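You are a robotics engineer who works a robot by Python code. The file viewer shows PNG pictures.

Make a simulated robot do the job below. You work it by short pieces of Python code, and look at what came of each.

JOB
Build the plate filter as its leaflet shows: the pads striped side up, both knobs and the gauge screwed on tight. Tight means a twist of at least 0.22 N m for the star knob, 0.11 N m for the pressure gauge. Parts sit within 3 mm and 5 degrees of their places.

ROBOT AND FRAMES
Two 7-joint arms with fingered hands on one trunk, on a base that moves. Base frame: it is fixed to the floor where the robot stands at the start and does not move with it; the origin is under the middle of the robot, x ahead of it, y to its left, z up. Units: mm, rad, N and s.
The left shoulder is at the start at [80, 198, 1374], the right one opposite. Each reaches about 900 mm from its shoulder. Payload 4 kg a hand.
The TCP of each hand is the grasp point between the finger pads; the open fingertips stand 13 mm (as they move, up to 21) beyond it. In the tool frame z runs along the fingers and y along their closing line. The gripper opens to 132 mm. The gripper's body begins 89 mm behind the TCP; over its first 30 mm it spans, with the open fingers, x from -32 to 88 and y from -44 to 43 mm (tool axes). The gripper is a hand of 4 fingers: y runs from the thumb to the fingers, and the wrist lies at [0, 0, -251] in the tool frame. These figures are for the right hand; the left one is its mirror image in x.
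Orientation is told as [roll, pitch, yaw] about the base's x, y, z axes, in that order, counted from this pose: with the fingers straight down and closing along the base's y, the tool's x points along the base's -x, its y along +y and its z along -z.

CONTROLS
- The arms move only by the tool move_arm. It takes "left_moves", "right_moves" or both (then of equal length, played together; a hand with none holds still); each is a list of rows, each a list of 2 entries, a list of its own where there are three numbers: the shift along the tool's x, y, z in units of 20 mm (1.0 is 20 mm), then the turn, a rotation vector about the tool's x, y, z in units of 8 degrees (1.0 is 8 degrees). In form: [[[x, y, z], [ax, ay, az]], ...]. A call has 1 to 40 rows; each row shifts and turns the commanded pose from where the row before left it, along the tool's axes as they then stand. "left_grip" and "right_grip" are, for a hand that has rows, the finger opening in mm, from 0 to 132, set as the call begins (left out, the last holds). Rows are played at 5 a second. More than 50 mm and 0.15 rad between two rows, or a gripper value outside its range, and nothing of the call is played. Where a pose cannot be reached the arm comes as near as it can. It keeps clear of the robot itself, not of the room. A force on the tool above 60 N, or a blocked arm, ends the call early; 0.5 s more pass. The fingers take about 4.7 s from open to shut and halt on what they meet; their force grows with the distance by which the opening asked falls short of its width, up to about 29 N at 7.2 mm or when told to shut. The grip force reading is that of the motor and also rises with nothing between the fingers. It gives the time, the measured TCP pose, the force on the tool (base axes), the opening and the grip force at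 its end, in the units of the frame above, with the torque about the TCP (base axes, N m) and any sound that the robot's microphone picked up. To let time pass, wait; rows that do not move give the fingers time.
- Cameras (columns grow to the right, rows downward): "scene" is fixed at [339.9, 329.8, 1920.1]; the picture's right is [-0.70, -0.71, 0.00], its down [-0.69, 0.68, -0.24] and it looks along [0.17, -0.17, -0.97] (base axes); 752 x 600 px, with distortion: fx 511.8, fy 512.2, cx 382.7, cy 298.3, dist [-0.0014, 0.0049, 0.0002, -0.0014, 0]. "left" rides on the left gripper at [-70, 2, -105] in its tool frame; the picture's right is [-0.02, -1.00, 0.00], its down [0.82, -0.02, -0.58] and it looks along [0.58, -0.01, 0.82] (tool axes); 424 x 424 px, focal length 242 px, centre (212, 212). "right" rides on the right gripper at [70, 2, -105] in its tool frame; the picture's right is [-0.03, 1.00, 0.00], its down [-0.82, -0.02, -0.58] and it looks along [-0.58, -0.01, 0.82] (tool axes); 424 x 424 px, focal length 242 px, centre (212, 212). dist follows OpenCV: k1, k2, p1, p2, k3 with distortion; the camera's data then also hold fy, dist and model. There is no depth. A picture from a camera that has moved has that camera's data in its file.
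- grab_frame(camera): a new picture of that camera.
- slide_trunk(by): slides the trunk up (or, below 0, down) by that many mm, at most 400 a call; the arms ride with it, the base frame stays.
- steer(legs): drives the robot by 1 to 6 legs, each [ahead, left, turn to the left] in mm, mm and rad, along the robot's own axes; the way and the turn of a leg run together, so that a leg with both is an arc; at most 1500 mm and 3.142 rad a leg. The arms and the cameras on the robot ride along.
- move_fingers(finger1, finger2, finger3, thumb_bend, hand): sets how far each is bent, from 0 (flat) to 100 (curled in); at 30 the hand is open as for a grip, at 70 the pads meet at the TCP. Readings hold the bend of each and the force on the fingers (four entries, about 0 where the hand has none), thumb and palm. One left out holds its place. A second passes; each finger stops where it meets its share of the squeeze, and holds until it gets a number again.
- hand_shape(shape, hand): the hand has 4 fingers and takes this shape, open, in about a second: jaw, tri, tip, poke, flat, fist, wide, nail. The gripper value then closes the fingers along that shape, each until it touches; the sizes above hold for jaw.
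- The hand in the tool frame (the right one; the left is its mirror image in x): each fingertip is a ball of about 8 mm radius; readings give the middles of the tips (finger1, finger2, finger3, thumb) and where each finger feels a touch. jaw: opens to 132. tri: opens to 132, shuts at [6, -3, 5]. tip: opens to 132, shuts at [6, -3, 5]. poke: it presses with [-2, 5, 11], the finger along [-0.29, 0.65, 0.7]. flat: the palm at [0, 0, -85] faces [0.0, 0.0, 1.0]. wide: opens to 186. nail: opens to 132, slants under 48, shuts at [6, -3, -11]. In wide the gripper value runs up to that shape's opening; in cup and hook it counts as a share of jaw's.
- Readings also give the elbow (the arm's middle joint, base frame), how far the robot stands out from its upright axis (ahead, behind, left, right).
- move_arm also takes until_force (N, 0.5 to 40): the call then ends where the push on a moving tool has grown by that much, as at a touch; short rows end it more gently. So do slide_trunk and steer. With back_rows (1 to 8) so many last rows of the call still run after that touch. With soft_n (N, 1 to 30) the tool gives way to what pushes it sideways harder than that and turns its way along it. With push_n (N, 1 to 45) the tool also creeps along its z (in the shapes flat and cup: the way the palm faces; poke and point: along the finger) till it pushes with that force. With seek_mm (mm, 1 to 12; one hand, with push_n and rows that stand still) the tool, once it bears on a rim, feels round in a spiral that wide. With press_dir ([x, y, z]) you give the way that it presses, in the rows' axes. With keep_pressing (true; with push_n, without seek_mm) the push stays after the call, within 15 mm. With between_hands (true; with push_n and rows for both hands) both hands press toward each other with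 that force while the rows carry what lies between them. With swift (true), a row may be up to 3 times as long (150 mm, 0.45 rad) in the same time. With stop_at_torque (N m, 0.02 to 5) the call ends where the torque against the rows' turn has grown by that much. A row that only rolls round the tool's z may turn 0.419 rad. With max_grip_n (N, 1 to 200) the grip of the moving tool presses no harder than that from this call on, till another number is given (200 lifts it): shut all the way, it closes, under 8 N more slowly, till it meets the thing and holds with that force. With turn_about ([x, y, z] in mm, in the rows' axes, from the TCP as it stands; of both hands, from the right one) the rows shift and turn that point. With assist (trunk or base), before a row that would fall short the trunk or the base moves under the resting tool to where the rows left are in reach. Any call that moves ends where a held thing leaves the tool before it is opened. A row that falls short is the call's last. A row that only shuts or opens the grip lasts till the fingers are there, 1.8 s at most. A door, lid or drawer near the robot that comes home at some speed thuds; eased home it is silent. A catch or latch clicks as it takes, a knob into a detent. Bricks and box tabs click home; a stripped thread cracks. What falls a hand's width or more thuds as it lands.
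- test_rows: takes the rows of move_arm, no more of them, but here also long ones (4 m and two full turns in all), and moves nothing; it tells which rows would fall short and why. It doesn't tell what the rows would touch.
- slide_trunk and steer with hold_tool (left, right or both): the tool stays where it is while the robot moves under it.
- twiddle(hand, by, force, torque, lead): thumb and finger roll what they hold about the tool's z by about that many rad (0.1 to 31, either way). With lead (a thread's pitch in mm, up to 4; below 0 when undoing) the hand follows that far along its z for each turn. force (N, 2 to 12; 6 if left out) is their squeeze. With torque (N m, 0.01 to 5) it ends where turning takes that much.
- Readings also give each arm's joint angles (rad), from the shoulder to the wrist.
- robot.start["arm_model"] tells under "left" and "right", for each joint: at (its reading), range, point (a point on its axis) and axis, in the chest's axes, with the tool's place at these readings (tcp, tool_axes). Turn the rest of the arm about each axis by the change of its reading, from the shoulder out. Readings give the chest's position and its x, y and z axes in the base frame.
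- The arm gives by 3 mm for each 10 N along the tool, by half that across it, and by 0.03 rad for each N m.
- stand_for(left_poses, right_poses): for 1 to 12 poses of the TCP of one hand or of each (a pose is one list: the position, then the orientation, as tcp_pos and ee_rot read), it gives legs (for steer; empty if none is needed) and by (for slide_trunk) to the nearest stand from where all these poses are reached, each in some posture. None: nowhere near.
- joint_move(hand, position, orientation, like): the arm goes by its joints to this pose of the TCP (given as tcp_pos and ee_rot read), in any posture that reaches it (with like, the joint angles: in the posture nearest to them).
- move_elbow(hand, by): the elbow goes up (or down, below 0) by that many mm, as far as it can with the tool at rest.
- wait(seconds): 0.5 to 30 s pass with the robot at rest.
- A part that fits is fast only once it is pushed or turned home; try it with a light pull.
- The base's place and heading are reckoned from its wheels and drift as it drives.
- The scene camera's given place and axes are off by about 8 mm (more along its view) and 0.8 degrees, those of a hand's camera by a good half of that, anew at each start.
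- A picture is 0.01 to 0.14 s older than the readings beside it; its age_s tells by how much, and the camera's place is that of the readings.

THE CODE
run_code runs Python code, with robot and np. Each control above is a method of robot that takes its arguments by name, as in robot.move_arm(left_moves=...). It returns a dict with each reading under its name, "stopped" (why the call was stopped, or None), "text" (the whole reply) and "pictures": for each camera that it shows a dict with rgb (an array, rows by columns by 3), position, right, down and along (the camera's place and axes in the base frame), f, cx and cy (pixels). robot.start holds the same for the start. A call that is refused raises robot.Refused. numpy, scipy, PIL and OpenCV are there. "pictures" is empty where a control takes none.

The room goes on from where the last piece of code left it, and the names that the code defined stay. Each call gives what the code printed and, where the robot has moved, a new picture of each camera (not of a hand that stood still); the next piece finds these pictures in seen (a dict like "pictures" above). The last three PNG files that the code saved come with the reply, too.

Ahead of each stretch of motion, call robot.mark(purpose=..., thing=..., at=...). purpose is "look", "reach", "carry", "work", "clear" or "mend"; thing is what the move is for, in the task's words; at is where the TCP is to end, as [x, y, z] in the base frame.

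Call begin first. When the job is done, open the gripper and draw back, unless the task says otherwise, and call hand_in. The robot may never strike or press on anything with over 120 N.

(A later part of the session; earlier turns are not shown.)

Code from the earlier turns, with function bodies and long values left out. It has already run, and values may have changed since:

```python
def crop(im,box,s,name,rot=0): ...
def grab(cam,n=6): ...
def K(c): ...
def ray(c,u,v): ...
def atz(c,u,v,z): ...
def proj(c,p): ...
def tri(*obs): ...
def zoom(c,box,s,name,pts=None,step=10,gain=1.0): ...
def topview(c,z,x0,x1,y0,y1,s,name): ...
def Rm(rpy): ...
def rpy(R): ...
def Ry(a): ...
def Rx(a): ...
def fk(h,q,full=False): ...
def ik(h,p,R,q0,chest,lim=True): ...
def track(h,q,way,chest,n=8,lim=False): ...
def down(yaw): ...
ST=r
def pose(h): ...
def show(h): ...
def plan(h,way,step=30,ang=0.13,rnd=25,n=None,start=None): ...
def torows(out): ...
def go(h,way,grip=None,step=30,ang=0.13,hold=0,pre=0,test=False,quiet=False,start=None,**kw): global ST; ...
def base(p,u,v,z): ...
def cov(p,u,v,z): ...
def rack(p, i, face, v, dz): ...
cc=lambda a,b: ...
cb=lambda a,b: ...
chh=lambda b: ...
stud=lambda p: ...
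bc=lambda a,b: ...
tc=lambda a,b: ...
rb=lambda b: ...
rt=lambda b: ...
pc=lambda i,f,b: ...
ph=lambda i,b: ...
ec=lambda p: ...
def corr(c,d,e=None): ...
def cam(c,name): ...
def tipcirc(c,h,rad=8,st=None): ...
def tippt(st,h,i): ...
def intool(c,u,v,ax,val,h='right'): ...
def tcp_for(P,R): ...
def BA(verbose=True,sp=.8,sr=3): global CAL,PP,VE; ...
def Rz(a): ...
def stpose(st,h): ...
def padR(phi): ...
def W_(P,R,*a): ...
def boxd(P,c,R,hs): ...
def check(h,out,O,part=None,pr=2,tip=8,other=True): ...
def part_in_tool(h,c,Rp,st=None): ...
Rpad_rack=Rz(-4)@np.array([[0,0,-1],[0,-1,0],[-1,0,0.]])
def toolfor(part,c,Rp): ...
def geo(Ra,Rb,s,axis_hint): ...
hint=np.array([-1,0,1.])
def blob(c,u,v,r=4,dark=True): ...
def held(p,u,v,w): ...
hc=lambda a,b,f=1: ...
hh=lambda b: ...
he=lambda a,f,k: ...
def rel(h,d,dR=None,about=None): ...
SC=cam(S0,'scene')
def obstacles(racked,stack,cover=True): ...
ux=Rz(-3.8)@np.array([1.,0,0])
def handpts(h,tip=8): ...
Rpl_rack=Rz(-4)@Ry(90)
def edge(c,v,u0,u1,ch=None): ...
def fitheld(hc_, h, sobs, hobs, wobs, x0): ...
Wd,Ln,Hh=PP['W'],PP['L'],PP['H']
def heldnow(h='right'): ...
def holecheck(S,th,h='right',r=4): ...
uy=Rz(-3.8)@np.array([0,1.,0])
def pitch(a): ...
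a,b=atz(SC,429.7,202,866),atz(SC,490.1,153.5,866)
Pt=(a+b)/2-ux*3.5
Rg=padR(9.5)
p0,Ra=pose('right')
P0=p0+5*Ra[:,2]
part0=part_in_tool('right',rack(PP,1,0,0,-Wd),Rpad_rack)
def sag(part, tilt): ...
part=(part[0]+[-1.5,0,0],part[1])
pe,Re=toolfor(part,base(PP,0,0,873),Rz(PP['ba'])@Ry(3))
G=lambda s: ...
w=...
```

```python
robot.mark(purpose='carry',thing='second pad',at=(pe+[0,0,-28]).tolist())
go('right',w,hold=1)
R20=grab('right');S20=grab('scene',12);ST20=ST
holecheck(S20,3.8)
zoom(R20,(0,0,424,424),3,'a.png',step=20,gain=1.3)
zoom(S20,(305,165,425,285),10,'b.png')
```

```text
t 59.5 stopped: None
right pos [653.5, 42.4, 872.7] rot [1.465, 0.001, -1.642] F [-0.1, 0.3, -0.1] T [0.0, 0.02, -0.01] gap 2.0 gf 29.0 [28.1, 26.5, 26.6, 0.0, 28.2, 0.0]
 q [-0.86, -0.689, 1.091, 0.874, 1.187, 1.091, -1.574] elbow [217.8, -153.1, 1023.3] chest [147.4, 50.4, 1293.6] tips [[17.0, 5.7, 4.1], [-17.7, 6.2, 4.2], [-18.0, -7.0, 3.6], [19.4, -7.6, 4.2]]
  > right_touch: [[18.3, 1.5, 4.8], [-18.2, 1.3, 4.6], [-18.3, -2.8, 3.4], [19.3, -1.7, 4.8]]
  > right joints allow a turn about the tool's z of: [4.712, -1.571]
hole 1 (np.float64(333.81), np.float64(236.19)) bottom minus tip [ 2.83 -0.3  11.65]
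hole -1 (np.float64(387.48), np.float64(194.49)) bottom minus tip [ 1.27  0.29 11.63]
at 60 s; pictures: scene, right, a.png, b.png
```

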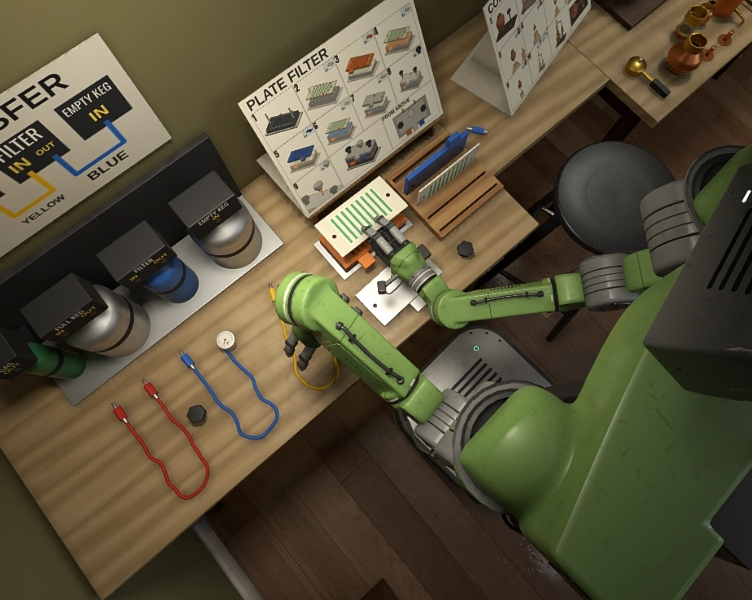

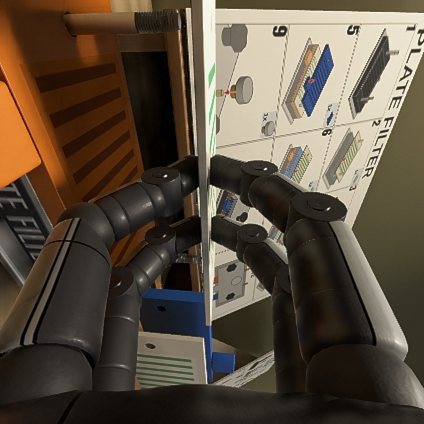

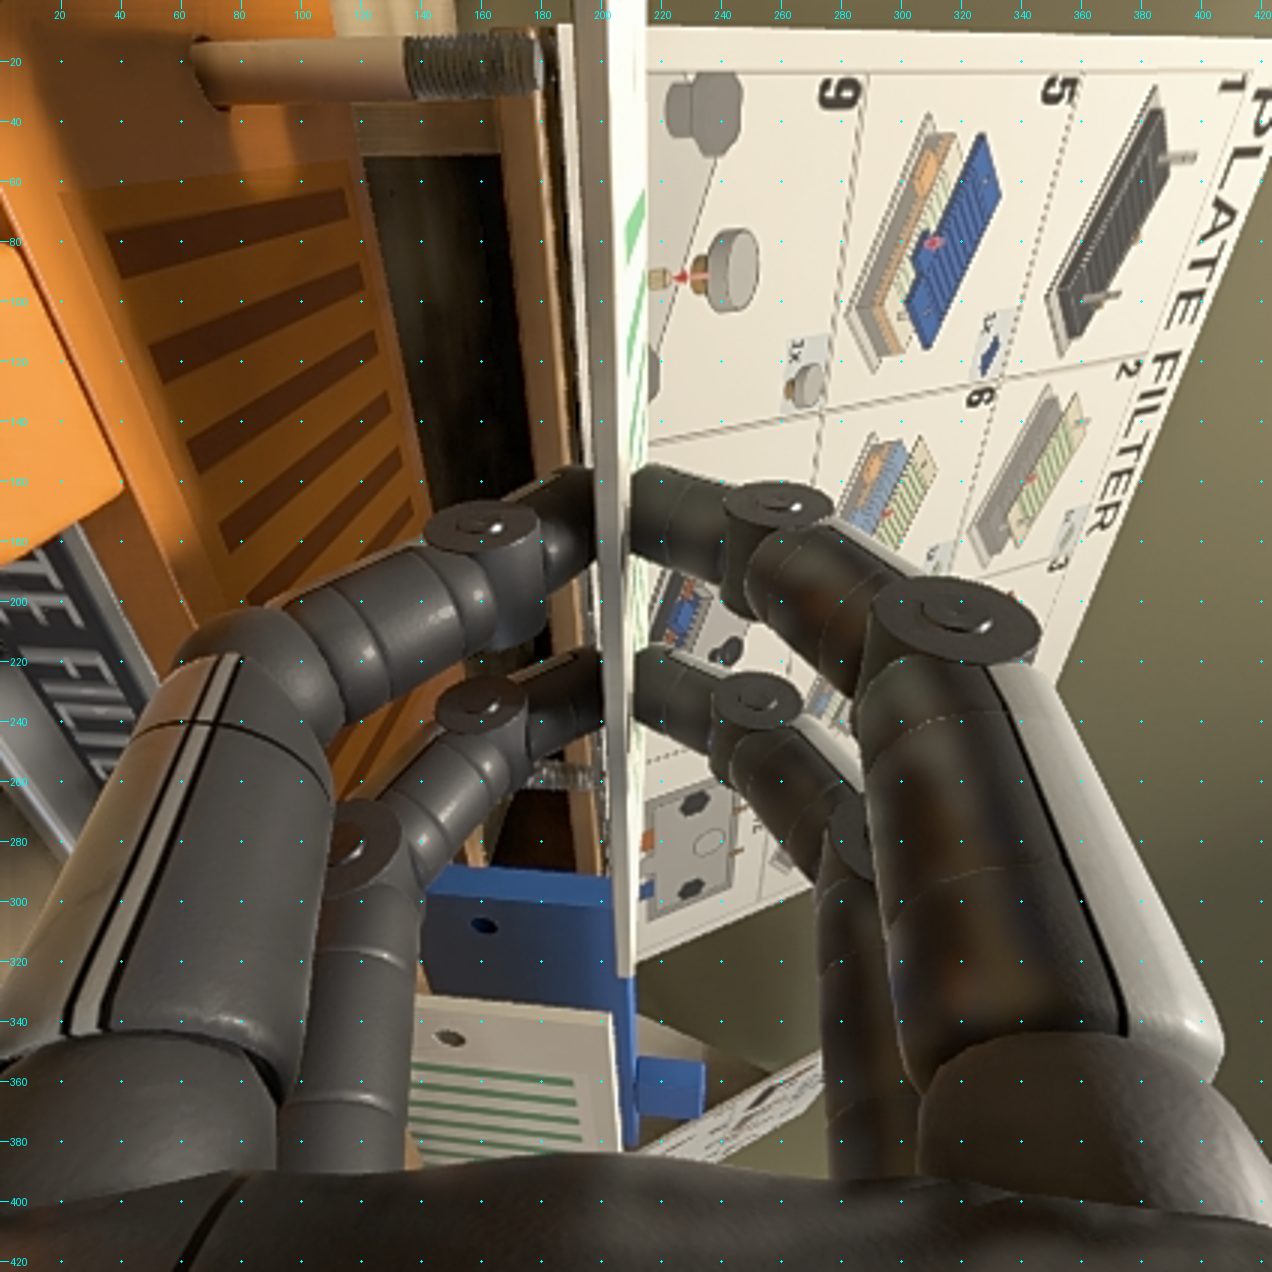

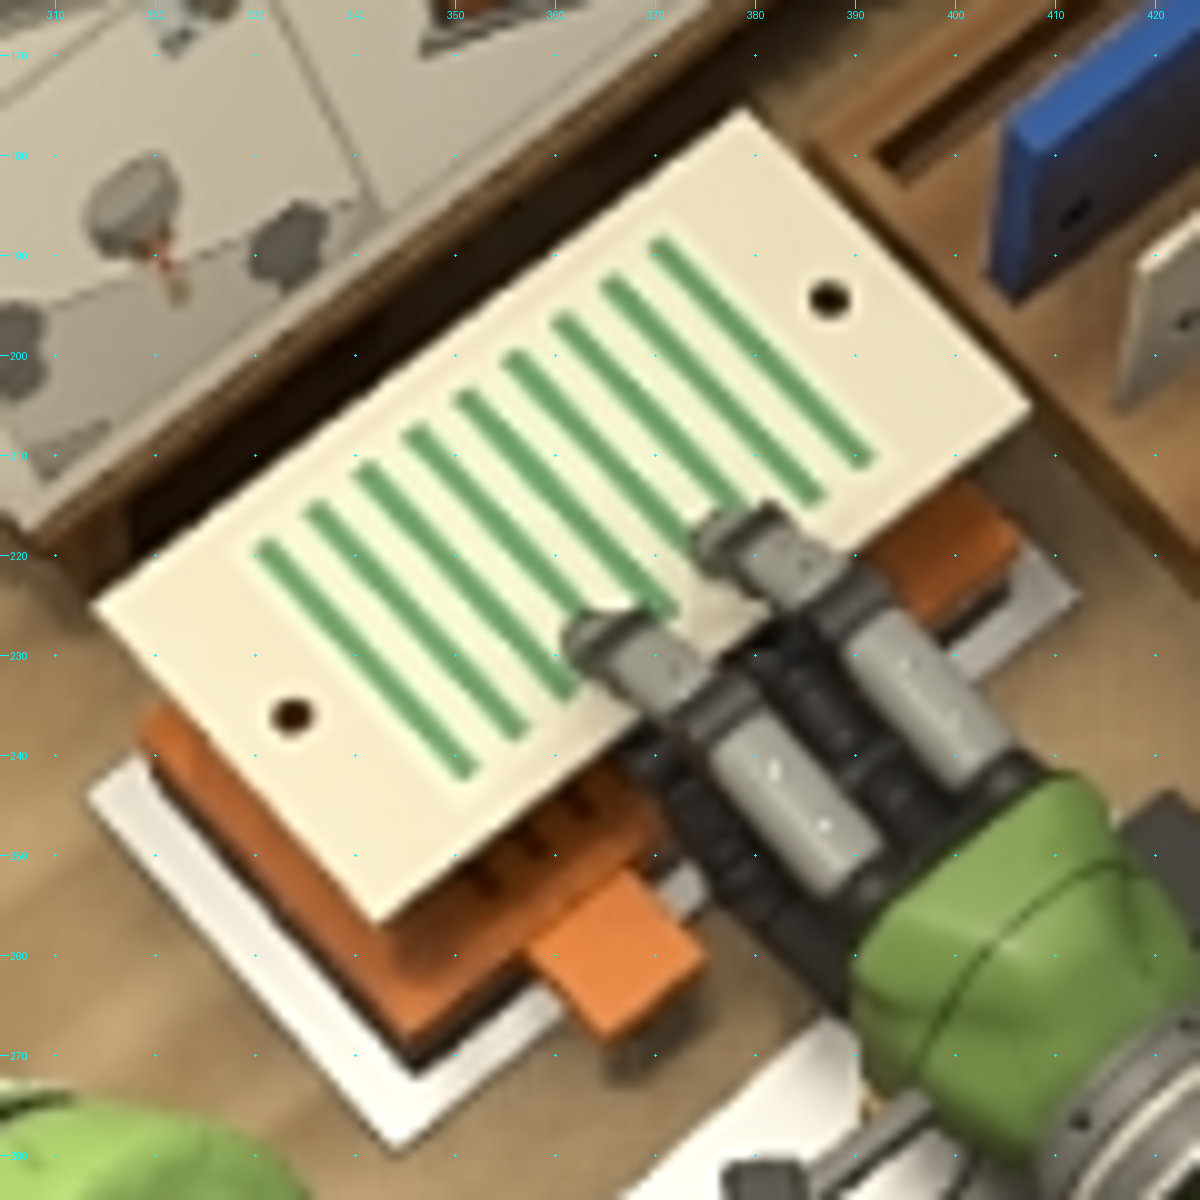

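```python
part=(part[0]+[0,-1.3,0],part[1])
t,Rp=heldnow()
go('right',[rel('right',[-2.6,0.5,-6],Rz(.5),t),rel('right',[-2.8,0.5,-19],Rz(.5),t)],step=3,until_force=2.5)
R21=grab('right');S21=grab('scene',12);ST21=ST
t,Rp=heldnow()
zoom(S21,(305,165,425,285),8,'b.png',pts=proj(SC,[base(PP,a*Wd,b*Ln,t[2]+2-a*2.1) for a in(1,-1) for b in(1,-1)]))
zoom(R21,(60,0,300,340),3,'a.png',gain=1.3)
```

```text
t 61.3 stopped: None
right pos [650.0, 41.5, 854.6] rot [1.464, 0.001, -1.639] F [-0.1, 1.1, 0.2] T [-0.01, -0.04, -0.05] gap 2.1 gf 28.9 [28.4, 26.5, 26.0, 0.0, 28.5, 0.1]
 q [-0.86, -0.656, 1.04, 0.846, 1.152, 1.087, -1.517] elbow [224.3, -151.6, 1017.6] chest [147.2, 50.5, 1293.6] tips [[17.0, 5.7, 4.1], [-17.7, 5.2, 4.6], [-18.0, -7.0, 3.6], [19.4, -7.6, 4.2]]
  > right_touch: [[18.3, 2.5, 4.7], [-18.2, 1.9, 4.7], [-18.2, -3.0, 3.5], [19.0, -1.6, 4.0]]
  > right joints allow a turn about the tool's z of: [4.712, -1.745]
at 61 s; pictures: scene, right, b.png, a.png
```

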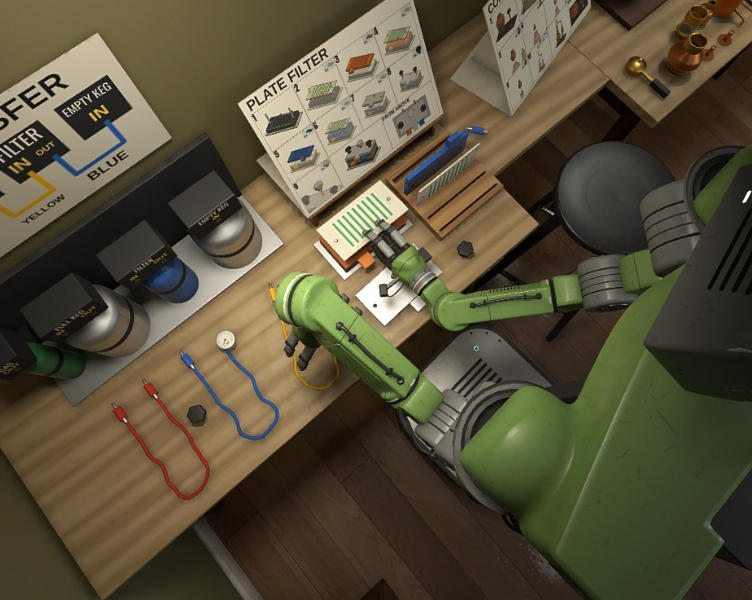

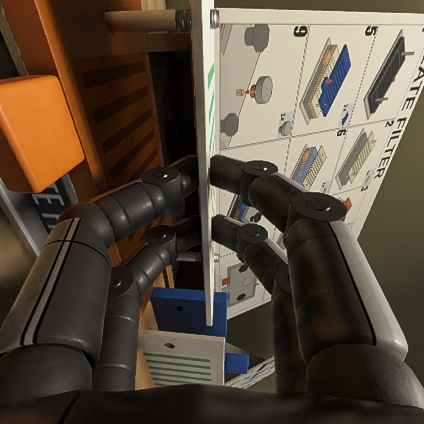

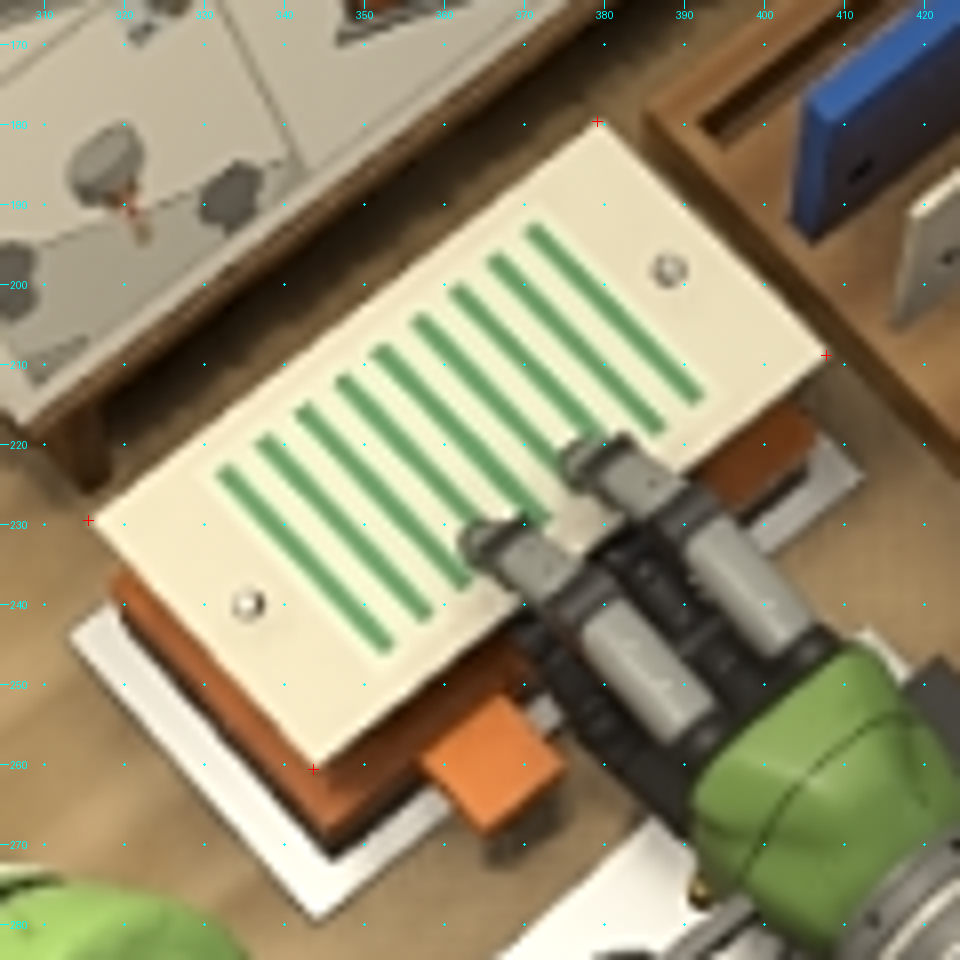

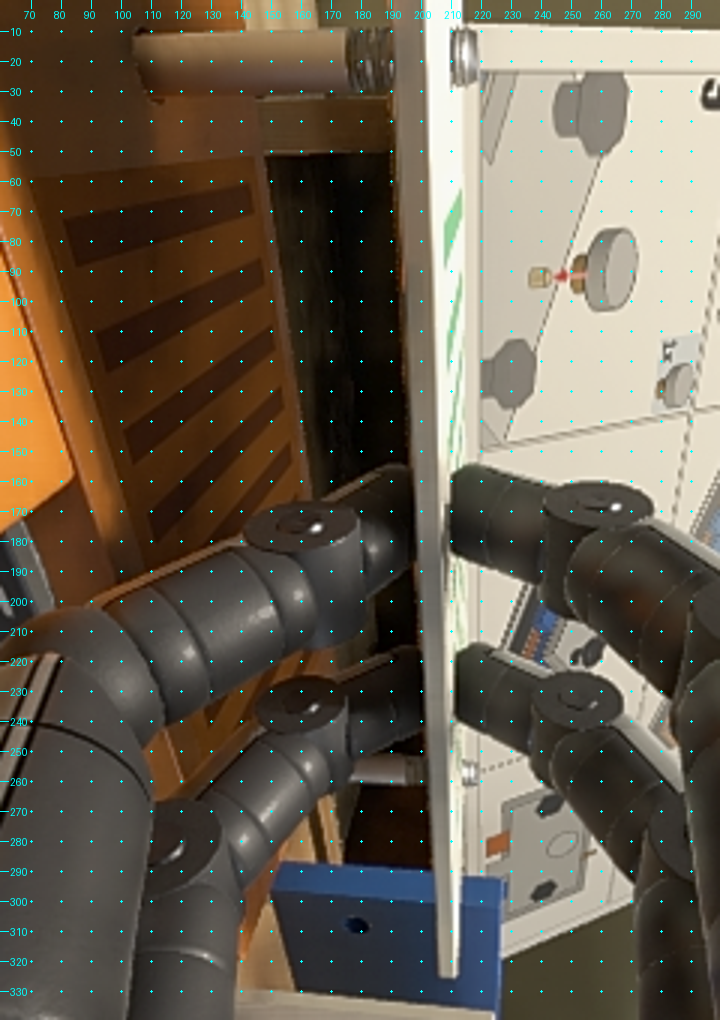

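```python
def obst(racked,stack,tabs=()):
    O=obstacles(racked,stack)
    for v,z in tabs: O['stab%d'%v]=(base(PP,-64.3,v,z),Rz(PP['ba']),[15,15,6])
    return O
t,Rp=heldnow()
d=np.array([0,0.5,-7.])
w=[rel('right',d,pitch(5),t)+(1.2,),rel('right',d-ux*17-uy*4+[0,0,-4],pitch(8),t)+(7,),rel('right',d-ux*34-uy*8+[0,0,-3],pitch(11),t)+(10,)]
check('right',plan('right',w),obst([2,3],806,[(46,800)]),tip=16)
robot.mark(purpose='clear',thing='second pad',at=w[-1][0].tolist())
go('right',w,grip=16,hold=1)
R22=grab('right');S22=grab('scene',12)
zoom(S22,(305,120,515,290),6,'b.png',pts=proj(SC,[base(PP,a*Wd,b*Ln,809.6) for a in(1,-1) for b in(1,-1)]+[rack(PP,i,0,b*Ln,0) for i in(2,3) for b in(1,-1)]))
Ro=Rz(-4)@Ry(8)@down(90)
Po=rack(PP,3,0,4,0)
p0,Ra=pose('right')
G=lambda s:geo(Ra,Ro,s,-hint)
w=[W_((620,25,872),G(.05)),W_((620,5,900),G(.14)),W_((632,-60,940),G(.42)),W_((655,-135,948),G(.75)),W_((675,-183,935),G(.96)),W_(Po+[0,0,50],Ro,20),W_(Po+[0,0,18],Ro,14)]
check('right',plan('right',w+[W_(Po+[0,0,-15],Ro,14)]),obst([2,3],810,[(46,800)]),tip=16)
go('right',w,test=True)
```

```text
0 [650.  42. 855.]  hand:stab46 4 [-0.87 -0.65  1.04  0.84  1.15  1.1  -1.52] 0.0
1 [650.  42. 854.]  hand:stab46 4 [-0.86 -0.67  1.06  0.85  1.19  1.08 -1.54] 0.0
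2 [650.  42. 852.]  hand:stab46 5 [-0.86 -0.68  1.08  0.85  1.24  1.07 -1.57] 0.0
3 [650.  42. 851.]  hand:stab46 5 [-0.86 -0.7   1.1   0.85  1.28  1.06 -1.6 ] 0.0
4 [646.  41. 851.]  hand:stab46 6 [-0.86 -0.72  1.13  0.86  1.31  1.06 -1.63] 0.0
5 [640.  40. 850.]  hand:stab46 9 [-0.88 -0.75  1.15  0.87  1.34  1.07 -1.65] 0.0
6 [634.  39. 849.]  hand:stab46 12 [-0.89 -0.78  1.17  0.89  1.37  1.08 -1.68] 0.0
7 [626.  38. 850.]  hand:stab46 16 [-0.9  -0.82  1.2   0.91  1.41  1.09 -1.71] 0.0
8 [617.  36. 852.]  hand:stab46 21 [-0.92 -0.87  1.24  0.93  1.45  1.11 -1.75] 0.0
t 63.4 stopped: None
right pos [615.6, 33.8, 851.3] rot [1.277, -0.002, -1.631] F [0.2, 0.1, -0.4] T [-0.02, 0.01, 0.0] gap 15.2 gf 0.1 [0.0, 0.0, 0.1, 0.1, 0.0, 0.1]
 q [-0.918, -0.881, 1.239, 0.939, 1.44, 1.094, -1.738] elbow [202.1, -176.0, 1041.4] chest [147.1, 50.3, 1293.6] tips [[18.1, 16.2, 5.2], [-17.8, 16.1, 5.5], [-18.1, -16.1, 6.0], [18.5, -16.5, 5.3]]
  > right joints allow a turn about the tool's z of: [5.061, -1.396]
0 [616.  34. 851.]  hand:stud 22 [-0.92 -0.88  1.24  0.94  1.44  1.09 -1.74] 0.0
1 [615.  27. 869.]  hand:stab46 38 [-0.94 -0.88  1.27  0.95  1.45  1.24 -1.75] 0.0
2 [615.  19. 884.]  hand:stack 52 [-0.96 -0.86  1.3   0.95  1.44  1.37 -1.75] 0.0
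3 [616.  10. 896.]  hand:stack 62 [-0.96 -0.83  1.33  0.95  1.43  1.49 -1.75] 0.0
4 [617.   1. 905.]  hand:other 68 [-0.95 -0.8   1.34  0.94  1.43  1.6  -1.75] 0.0
5 [619.  -8. 911.]  hand:rod-1 70 [-0.93 -0.76  1.36  0.92  1.42  1.7  -1.74] 0.0
6 [621. -18. 917.]  hand:other 68 [-0.9  -0.71  1.37  0.9   1.41  1.79 -1.73] 0.0
7 [623. -27. 923.]  hand:other 58 [-0.87 -0.67  1.38  0.88  1.41  1.88 -1.72] 0.0
8 [625. -36. 929.]  hand:other 52 [-0.84 -0.62  1.4   0.85  1.4   1.97 -1.71] 0.0
9 [627. -46. 936.]  hand:other 52 [-0.8  -0.58  1.41  0.83  1.4   2.05 -1.71] 0.0
10 [629. -55. 941.]  hand:other 59 [-0.76 -0.53  1.43  0.81  1.4   2.13 -1.7 ] 0.0
11 [632. -64. 944.]  hand:rack2 62 [-0.71 -0.48  1.43  0.78  1.41  2.2  -1.69] 0.0
12 [635. -74. 945.]  hand:rack2 59 [-0.66 -0.43  1.44  0.75  1.42  2.27 -1.67] 0.0
13 [638. -83. 946.]  hand:rack2 57 [-0.6  -0.38  1.44  0.72  1.43  2.33 -1.66] 0.0
14 [642. -93. 947.]  hand:rack2 56 [-0.55 -0.33  1.44  0.7   1.44  2.4  -1.64] 0.0
15 [ 645. -102.  949.]  hand:rack2 56 [-0.49 -0.28  1.44  0.67  1.46  2.46 -1.63] 0.0
16 [ 648. -112.  950.]  hand:rack2 58 [-0.43 -0.23  1.43  0.65  1.48  2.52 -1.61] 0.0
17 [ 651. -121.  951.]  hand:rack2 60 [-0.37 -0.18  1.43  0.62  1.51  2.58 -1.59] 0.0
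18 [ 655. -131.  952.]  hand:rack2 63 [-0.3  -0.14  1.42  0.6   1.54  2.63 -1.57] 0.0
19 [ 658. -141.  950.]  hand:rack3 64 [-0.24 -0.09  1.4   0.59  1.57  2.68 -1.54] 0.0
20 [ 662. -150.  948.]  hand:rack3 61 [-0.18 -0.05  1.36  0.58  1.61  2.72 -1.51] 0.0
21 [ 666. -160.  946.]  hand:rack3 60 [-0.11 -0.    1.32  0.59  1.66  2.76 -1.48] 0.0
22 [ 670. -170.  943.]  hand:tab3 50 [-0.05  0.04  1.28  0.59  1.71  2.8  -1.44] 0.0
23 [ 675. -180.  939.]  hand:tab3 39 [ 0.02  0.08  1.22  0.62  1.76  2.84 -1.4 ] 0.0
24 [ 679. -187.  928.]  hand:tab3 25 [ 0.07  0.12  1.12  0.68  1.83  2.84 -1.34] 0.0
25 [ 681. -190.  912.]  hand:tab3 13 [ 0.09  0.15  1.01  0.75  1.89  2.81 -1.28] 0.0
26 [ 681. -190.  898.]  hand:tab3 11 [ 0.09  0.16  0.94  0.8   1.93  2.77 -1.24] 0.0
27 [ 681. -190.  884.]  hand:rack3 7 [ 0.09  0.17  0.87  0.85  1.97  2.72 -1.2 ] 0.0
28 [ 681. -190.  870.]  hand:rack3 2 [ 0.09  0.18  0.8   0.88  2.01  2.67 -1.15] 0.0
29 [ 681. -190.  856.]  hand:rack3 2 [ 0.09  0.2   0.74  0.91  2.06  2.62 -1.1 ] 0.0
27 every row is in reach
right fingertips at the last pose, as now bent (base frame): [[663.0, -206.0, 887.0], [666.0, -170.0, 887.0], [697.0, -172.0, 881.0], [695.0, -208.0, 882.0]]
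at 63 s; pictures: scene, right, b.png
```

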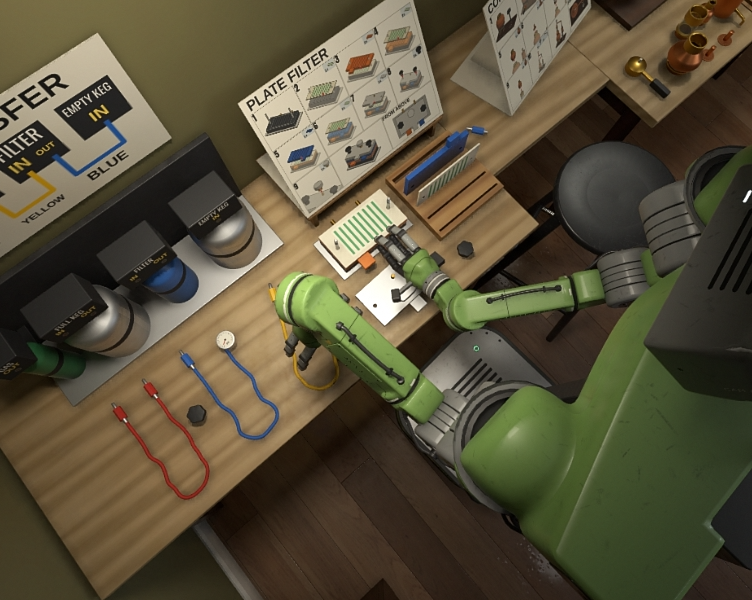

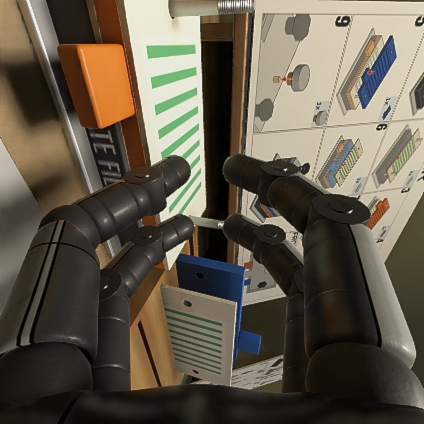

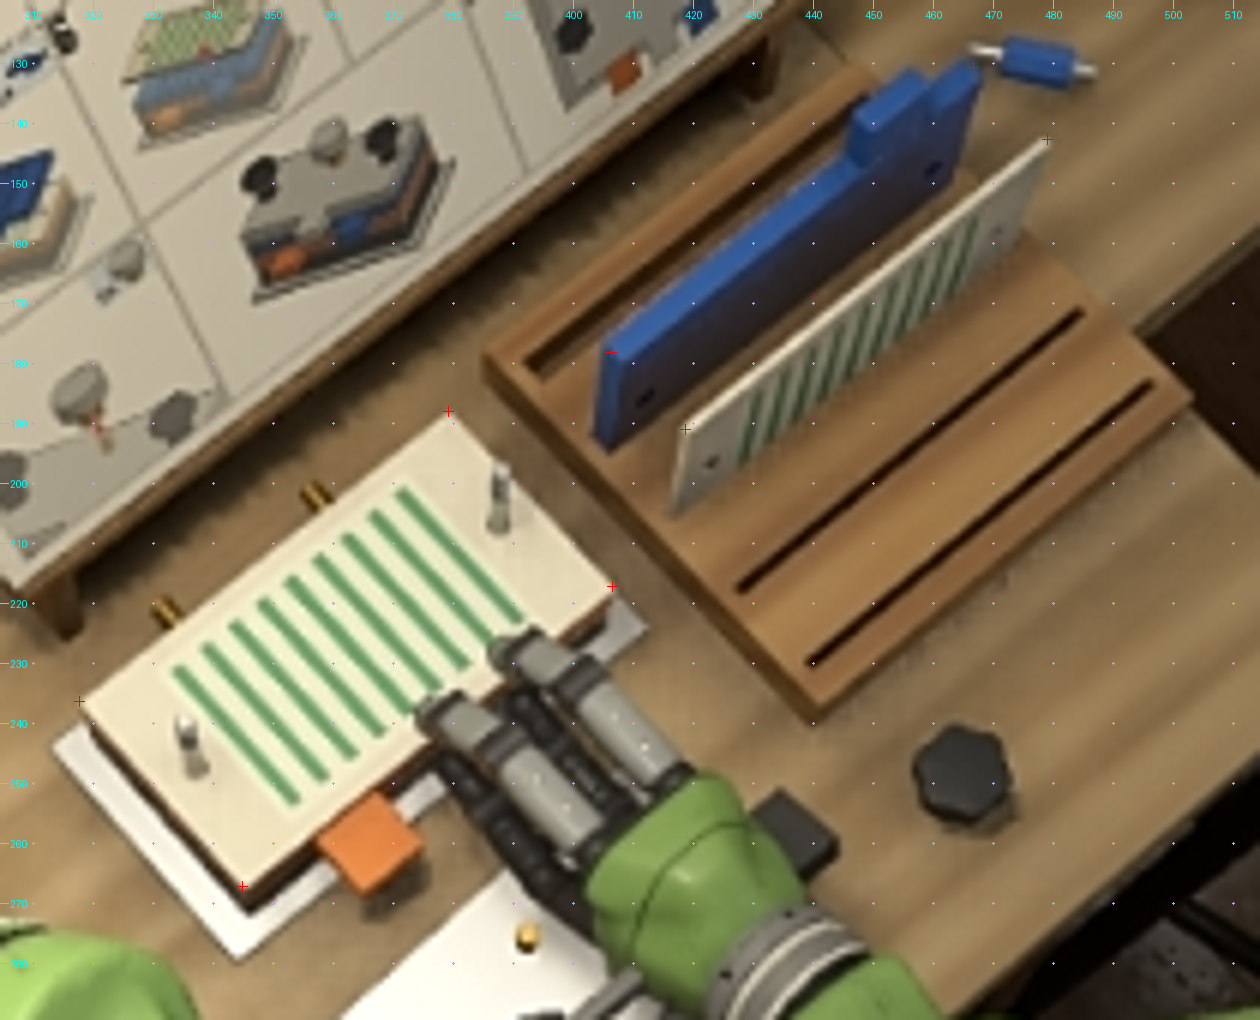

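```python
Po=rack(PP,3,0,2,0)
w=[W_((620,25,872),G(.05)),W_((620,5,900),G(.14)),W_((632,-60,940),G(.42)),W_((655,-135,948),G(.75)),W_((675,-185,935),G(.96)),W_(Po+[0,0,50],Ro,20),W_(Po+[0,0,18],Ro,14)]
robot.mark(purpose='reach',thing='blue plate',at=tcp_for(Po+[0,0,-14],Ro).tolist())
go('right',w,hold=1)
R23=grab('right')
print([edge(R23,180,192,206),edge(R23,180,212,228)])
zoom(R23,(100,0,340,340),3,'a.png',gain=1.6,step=20)
```

```text
t 69.3 stopped: None
right pos [682.3, -191.7, 888.7] rot [0.145, 0.003, 1.501] F [-0.6, -0.5, 0.7] T [-0.03, -0.01, 0.0] gap 15.2 gf 0.1 [0.0, 0.0, 0.0, 0.0, 0.1, 0.0]
 q [0.091, 0.154, 0.927, 0.78, 2.004, 2.679, -1.155] elbow [413.8, -166.4, 1083.8] chest [148.0, 51.6, 1298.6] tips [[18.1, 16.2, 5.2], [-17.8, 16.1, 5.5], [-18.1, -16.1, 6.0], [18.5, -16.5, 5.3]]
  > right joints allow a turn about the tool's z of: [4.189, -2.094]
[198.29, 217.26]
at 69 s; pictures: scene, right, a.png
```

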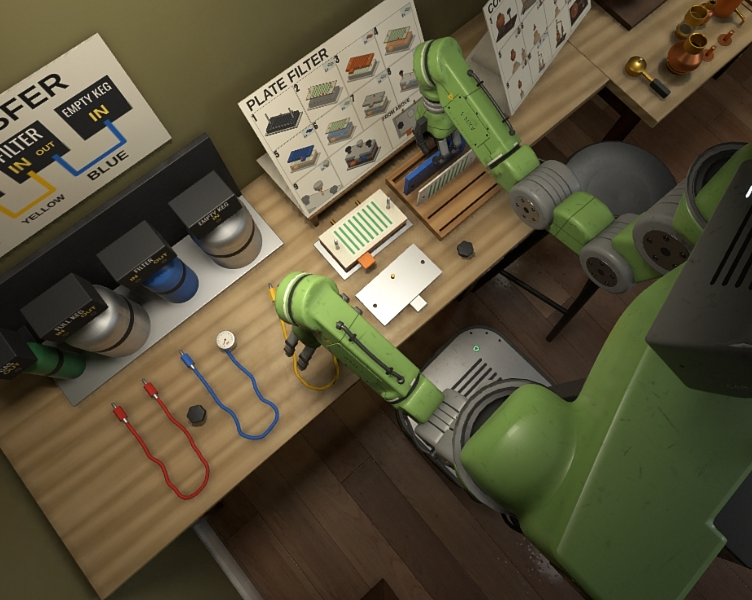

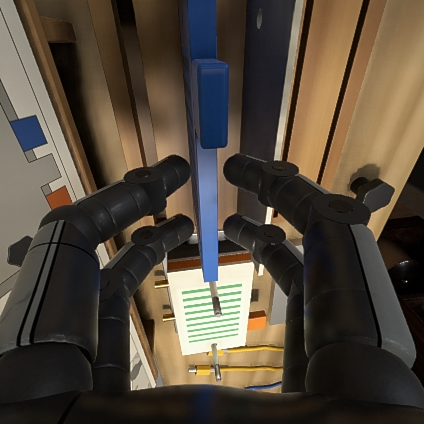

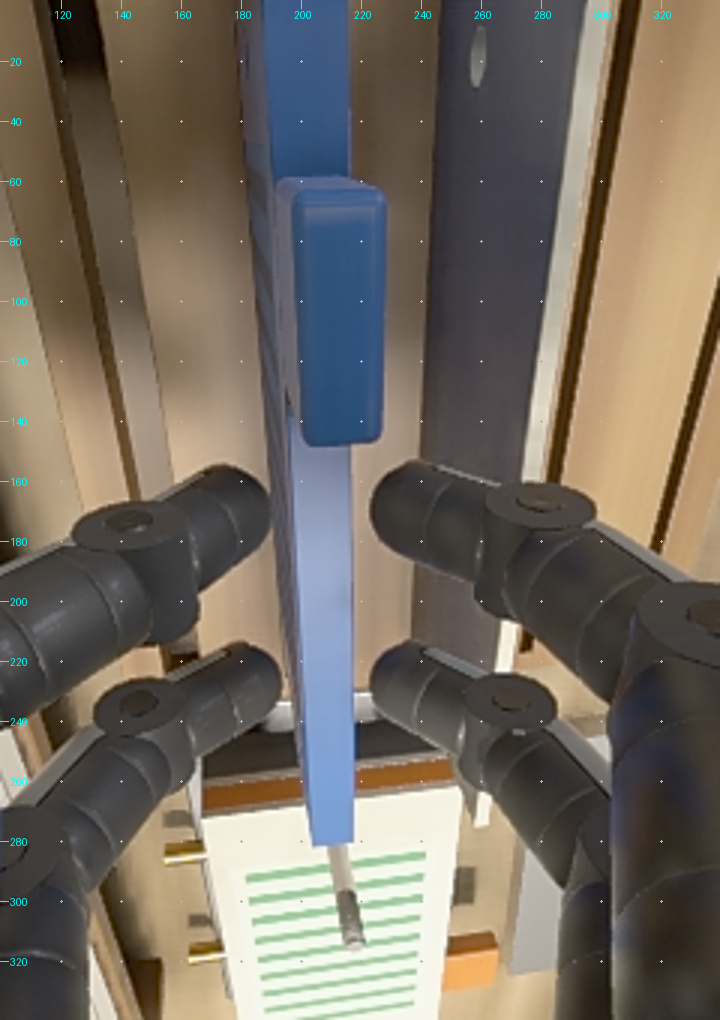

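```python
go('right',[rel('right',[-2.2,-0.5,-9]),rel('right',[-2.2,-0.5,-31])],step=5,until_force=5,quiet=True)
print(ST['stopped'],ST['right_finger forces'],ST['right_tcp_pos'])
if not ST['stopped']:
    go('right',None,grip=0,hold=4)
R24=grab('right');ST24=ST
p0,Ra=pose('right');P0=p0+5*Ra[:,2]
part0=part_in_tool('right',rack(PP,3,0,0,-Wd)+[0,-.8,0],Rpl_rack);print(part0)
part=sag(part0,-3);part=(part[0]+[0,-0.7,1],part[1]);print(part)
pe,Re=toolfor(part,base(PP,0,0,877),Rz(PP['ba']-.3)@Ry(2))
G=lambda s:geo(Ra,Re,s,np.array([0,-1.,0]))
w=[W_(P0+[0,0,30],Ra,11),W_((686,-178,932),G(.02)),W_((695,-110,980),G(.12)),W_((688,-10,972),G(.45)),W_((660,35,918),G(.85)),(pe,Re,11)]
check('right',plan('right',w,25,.11),obst([2],810),part,pr=6,tip=11)
go('right',w,test=True)
```

```text
None [0.0, 0.0, 0.1, 0.0, 0.1, 0.0] [679.5, -193.4, 857.4]
t 72.8 stopped: None
right pos [679.8, -193.5, 857.0] rot [0.143, 0.002, 1.504] F [1.5, -0.4, 0.1] T [0.01, -0.05, 0.03] gap 8.0 gf 29.6 [26.0, 25.9, 24.8, 0.0, 27.9, 0.0]
 q [0.096, 0.152, 0.829, 0.822, 2.128, 2.527, -1.035] elbow [410.1, -162.4, 1073.4] chest [148.7, 48.5, 1300.0] tips [[18.4, 12.6, 4.9], [-17.9, 11.7, 4.5], [-17.6, -11.0, 4.1], [18.3, -9.9, 4.2]]
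  > right_mean force: [0.59, -0.21, -0.01]
  > right_touch: [[17.9, 6.6, 4.2], [-18.5, 6.9, 4.7], [-18.4, -4.6, 5.0], [17.7, -5.5, 5.6]]
  > right joints allow a turn about the tool's z of: [4.189, -2.269]
(array([ 1.61, -5.99, 39.82]), array([[-0.  , -1.  ,  0.  ],
       [-0.14, -0.  , -0.99],
       [ 0.99, -0.  , -0.14]]))
(array([ 1.6 , -1.55, 41.41]), array([[-0.  , -1.  ,  0.  ],
       [-0.05, -0.  , -1.  ],
       [ 1.  , -0.  , -0.05]]))
0 [ 680. -194.  857.]  hand:rack2 6 part:rack -12 [ 0.1   0.15  0.83  0.82  2.13  2.53 -1.04] 0.0
1 [ 680. -194.  868.]  hand:rack2 12 part:rack -13 [ 0.1   0.14  0.87  0.8   2.1   2.57 -1.07] 0.0
2 [ 680. -194.  879.]  hand:rack2 19 part:rack -2 [ 0.1   0.14  0.92  0.77  2.07  2.61 -1.1 ] 0.0
3 [ 681. -191.  894.]  hand:rack2 30 part:rack 13 [ 0.09  0.12  0.98  0.75  2.03  2.65 -1.13] 0.0
4 [ 684. -184.  916.]  hand:rack2 48 part:rack2 30 [ 0.08  0.11  1.07  0.7   1.98  2.71 -1.16] 0.0
5 [ 687. -174.  937.]  hand:rack2 67 part:rod-1 32 [ 0.05  0.1   1.15  0.68  1.95  2.75 -1.18] 0.0
6 [ 689. -155.  953.]  hand:rack2 82 part:rod-1 15 [ 0.02  0.07  1.19  0.72  1.94  2.77 -1.16] 0.0
7 [ 692. -135.  967.]  hand:leaflet 93 part:rod-1 16 [-0.03  0.04  1.22  0.77  1.92  2.77 -1.12] 0.0
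8 [ 694. -115.  980.]  hand:leaflet 100 part:rod-1 30 [-0.08  0.01  1.23  0.83  1.92  2.77 -1.07] 0.0
9 [693. -95. 984.]  hand:leaflet 106 part:rod-1 38 [-0.13 -0.04  1.19  1.    1.95  2.71 -0.98] 0.0
10 [691. -75. 982.]  hand:rack2 106 part:rod-1 42 [-0.19 -0.1   1.1   1.2   2.01  2.6  -0.84] 0.0
11 [689. -54. 980.]  hand:rack2 105 part:rod-1 47 [-0.26 -0.14  1.02  1.37  2.07  2.46 -0.68] 0.0
12 [688. -34. 978.]  hand:rod-1 103 part:leaflet 53 [-0.34 -0.18  0.94  1.5   2.11  2.31 -0.53] 0.0
13 [685. -15. 976.]  hand:rod-1 100 part:leaflet 50 [-0.42 -0.22  0.86  1.61  2.13  2.15 -0.37] 0.0
14 [681.  -4. 968.]  hand:rod-1 93 part:leaflet 47 [-0.49 -0.27  0.78  1.7   2.15  1.97 -0.21] 0.0
15 [676.   4. 959.]  hand:rod-1 85 part:leaflet 44 [-0.55 -0.32  0.7   1.77  2.16  1.79 -0.05] 0.0
16 [671.  12. 949.]  hand:rod-1 78 part:leaflet 43 [-0.61 -0.36  0.62  1.82  2.13  1.61  0.12] 0.0
17 [666.  19. 940.]  hand:rod-1 73 part:leaflet 42 [-0.68 -0.38  0.54  1.83  2.07  1.44  0.31] 0.0
18 [661.  27. 931.]  hand:rod-1 69 part:leaflet 43 [-0.74 -0.39  0.46  1.82  1.96  1.31  0.51] 0.0
19 [656.  33. 921.]  hand:rod-1 67 part:rod-1 43 [-0.8  -0.39  0.39  1.79  1.82  1.21  0.72] 0.0
20 [654.  37. 911.]  hand:rod-1 64 part:rod-1 37 [-0.83 -0.37  0.33  1.75  1.69  1.16  0.89] 0.0
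21 [652.  39. 900.]  hand:stack 55 part:rod1 29 [-0.85 -0.35  0.27  1.7   1.57  1.13  1.04] 0.0
22 [650.  41. 890.]  hand:stack 44 part:rod1 21 [-0.87 -0.32  0.22  1.64  1.44  1.11  1.18] 0.0
23 [648.  43. 879.]  hand:stack 32 part:rod-1 13 [-0.89 -0.28  0.17  1.58  1.3   1.12  1.33] 0.0
21 every row is in reach
right fingertips at the last pose, as now bent (base frame): [[650.0, 27.0, 869.0], [653.0, 63.0, 869.0], [654.0, 63.0, 891.0], [651.0, 27.0, 891.0]]
at 73 s; pictures: scene, right
```

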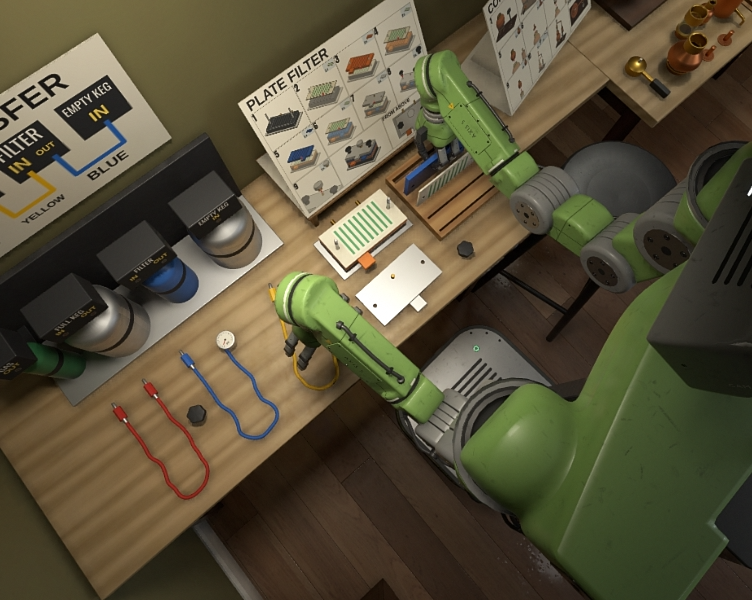

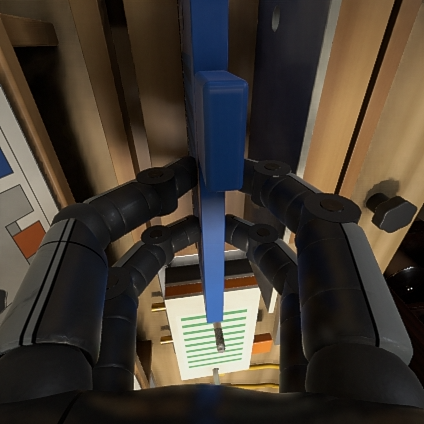

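```python
w[1]=W_((686,-181,945),G(.03));w[2]=W_((695,-115,986),G(.13));w[-1]=(pe+[0,0,1],Re,11)
robot.mark(purpose='carry',thing='blue plate',at=(pe+[0,0,-28]).tolist())
go('right',w,step=25,ang=.11,hold=1)
R25=grab('right');S25=grab('scene',12);ST25=ST
holecheck(S25,12)
zoom(R25,(0,0,424,424),3,'a.png',step=20,gain=1.5)
zoom(S25,(305,165,425,285),10,'b.png')
```

```text
t 77.9 stopped: None
right pos [649.4, 45.2, 880.6] rot [-1.477, 0.0, 1.488] F [0.1, 0.0, -0.9] T [0.01, 0.05, 0.01] gap 7.9 gf 28.9 [27.8, 27.3, 26.1, 0.0, 27.4, 0.1]
 q [-0.887, -0.243, 0.11, 1.616, 1.316, 1.129, 1.306] elbow [205.6, -168.5, 968.0] chest [146.4, 51.2, 1301.1] tips [[18.5, 10.8, 3.3], [-18.3, 11.8, 4.1], [-17.6, -11.0, 4.1], [18.3, -9.9, 4.2]]
  > right_touch: [[18.0, 7.6, 3.6], [-17.7, 6.7, 3.6], [-18.4, -5.0, 5.4], [18.3, -4.4, 5.2]]
  > right joints allow a turn about the tool's z of: [1.571, -4.712]
hole 1 (np.float64(334.12), np.float64(234.9)) bottom minus tip [ 0.52 -0.5  14.32]
hole -1 (np.float64(388.47), np.float64(192.86)) bottom minus tip [-1.21 -0.31 13.84]
at 78 s; pictures: scene, right, a.png, b.png
```

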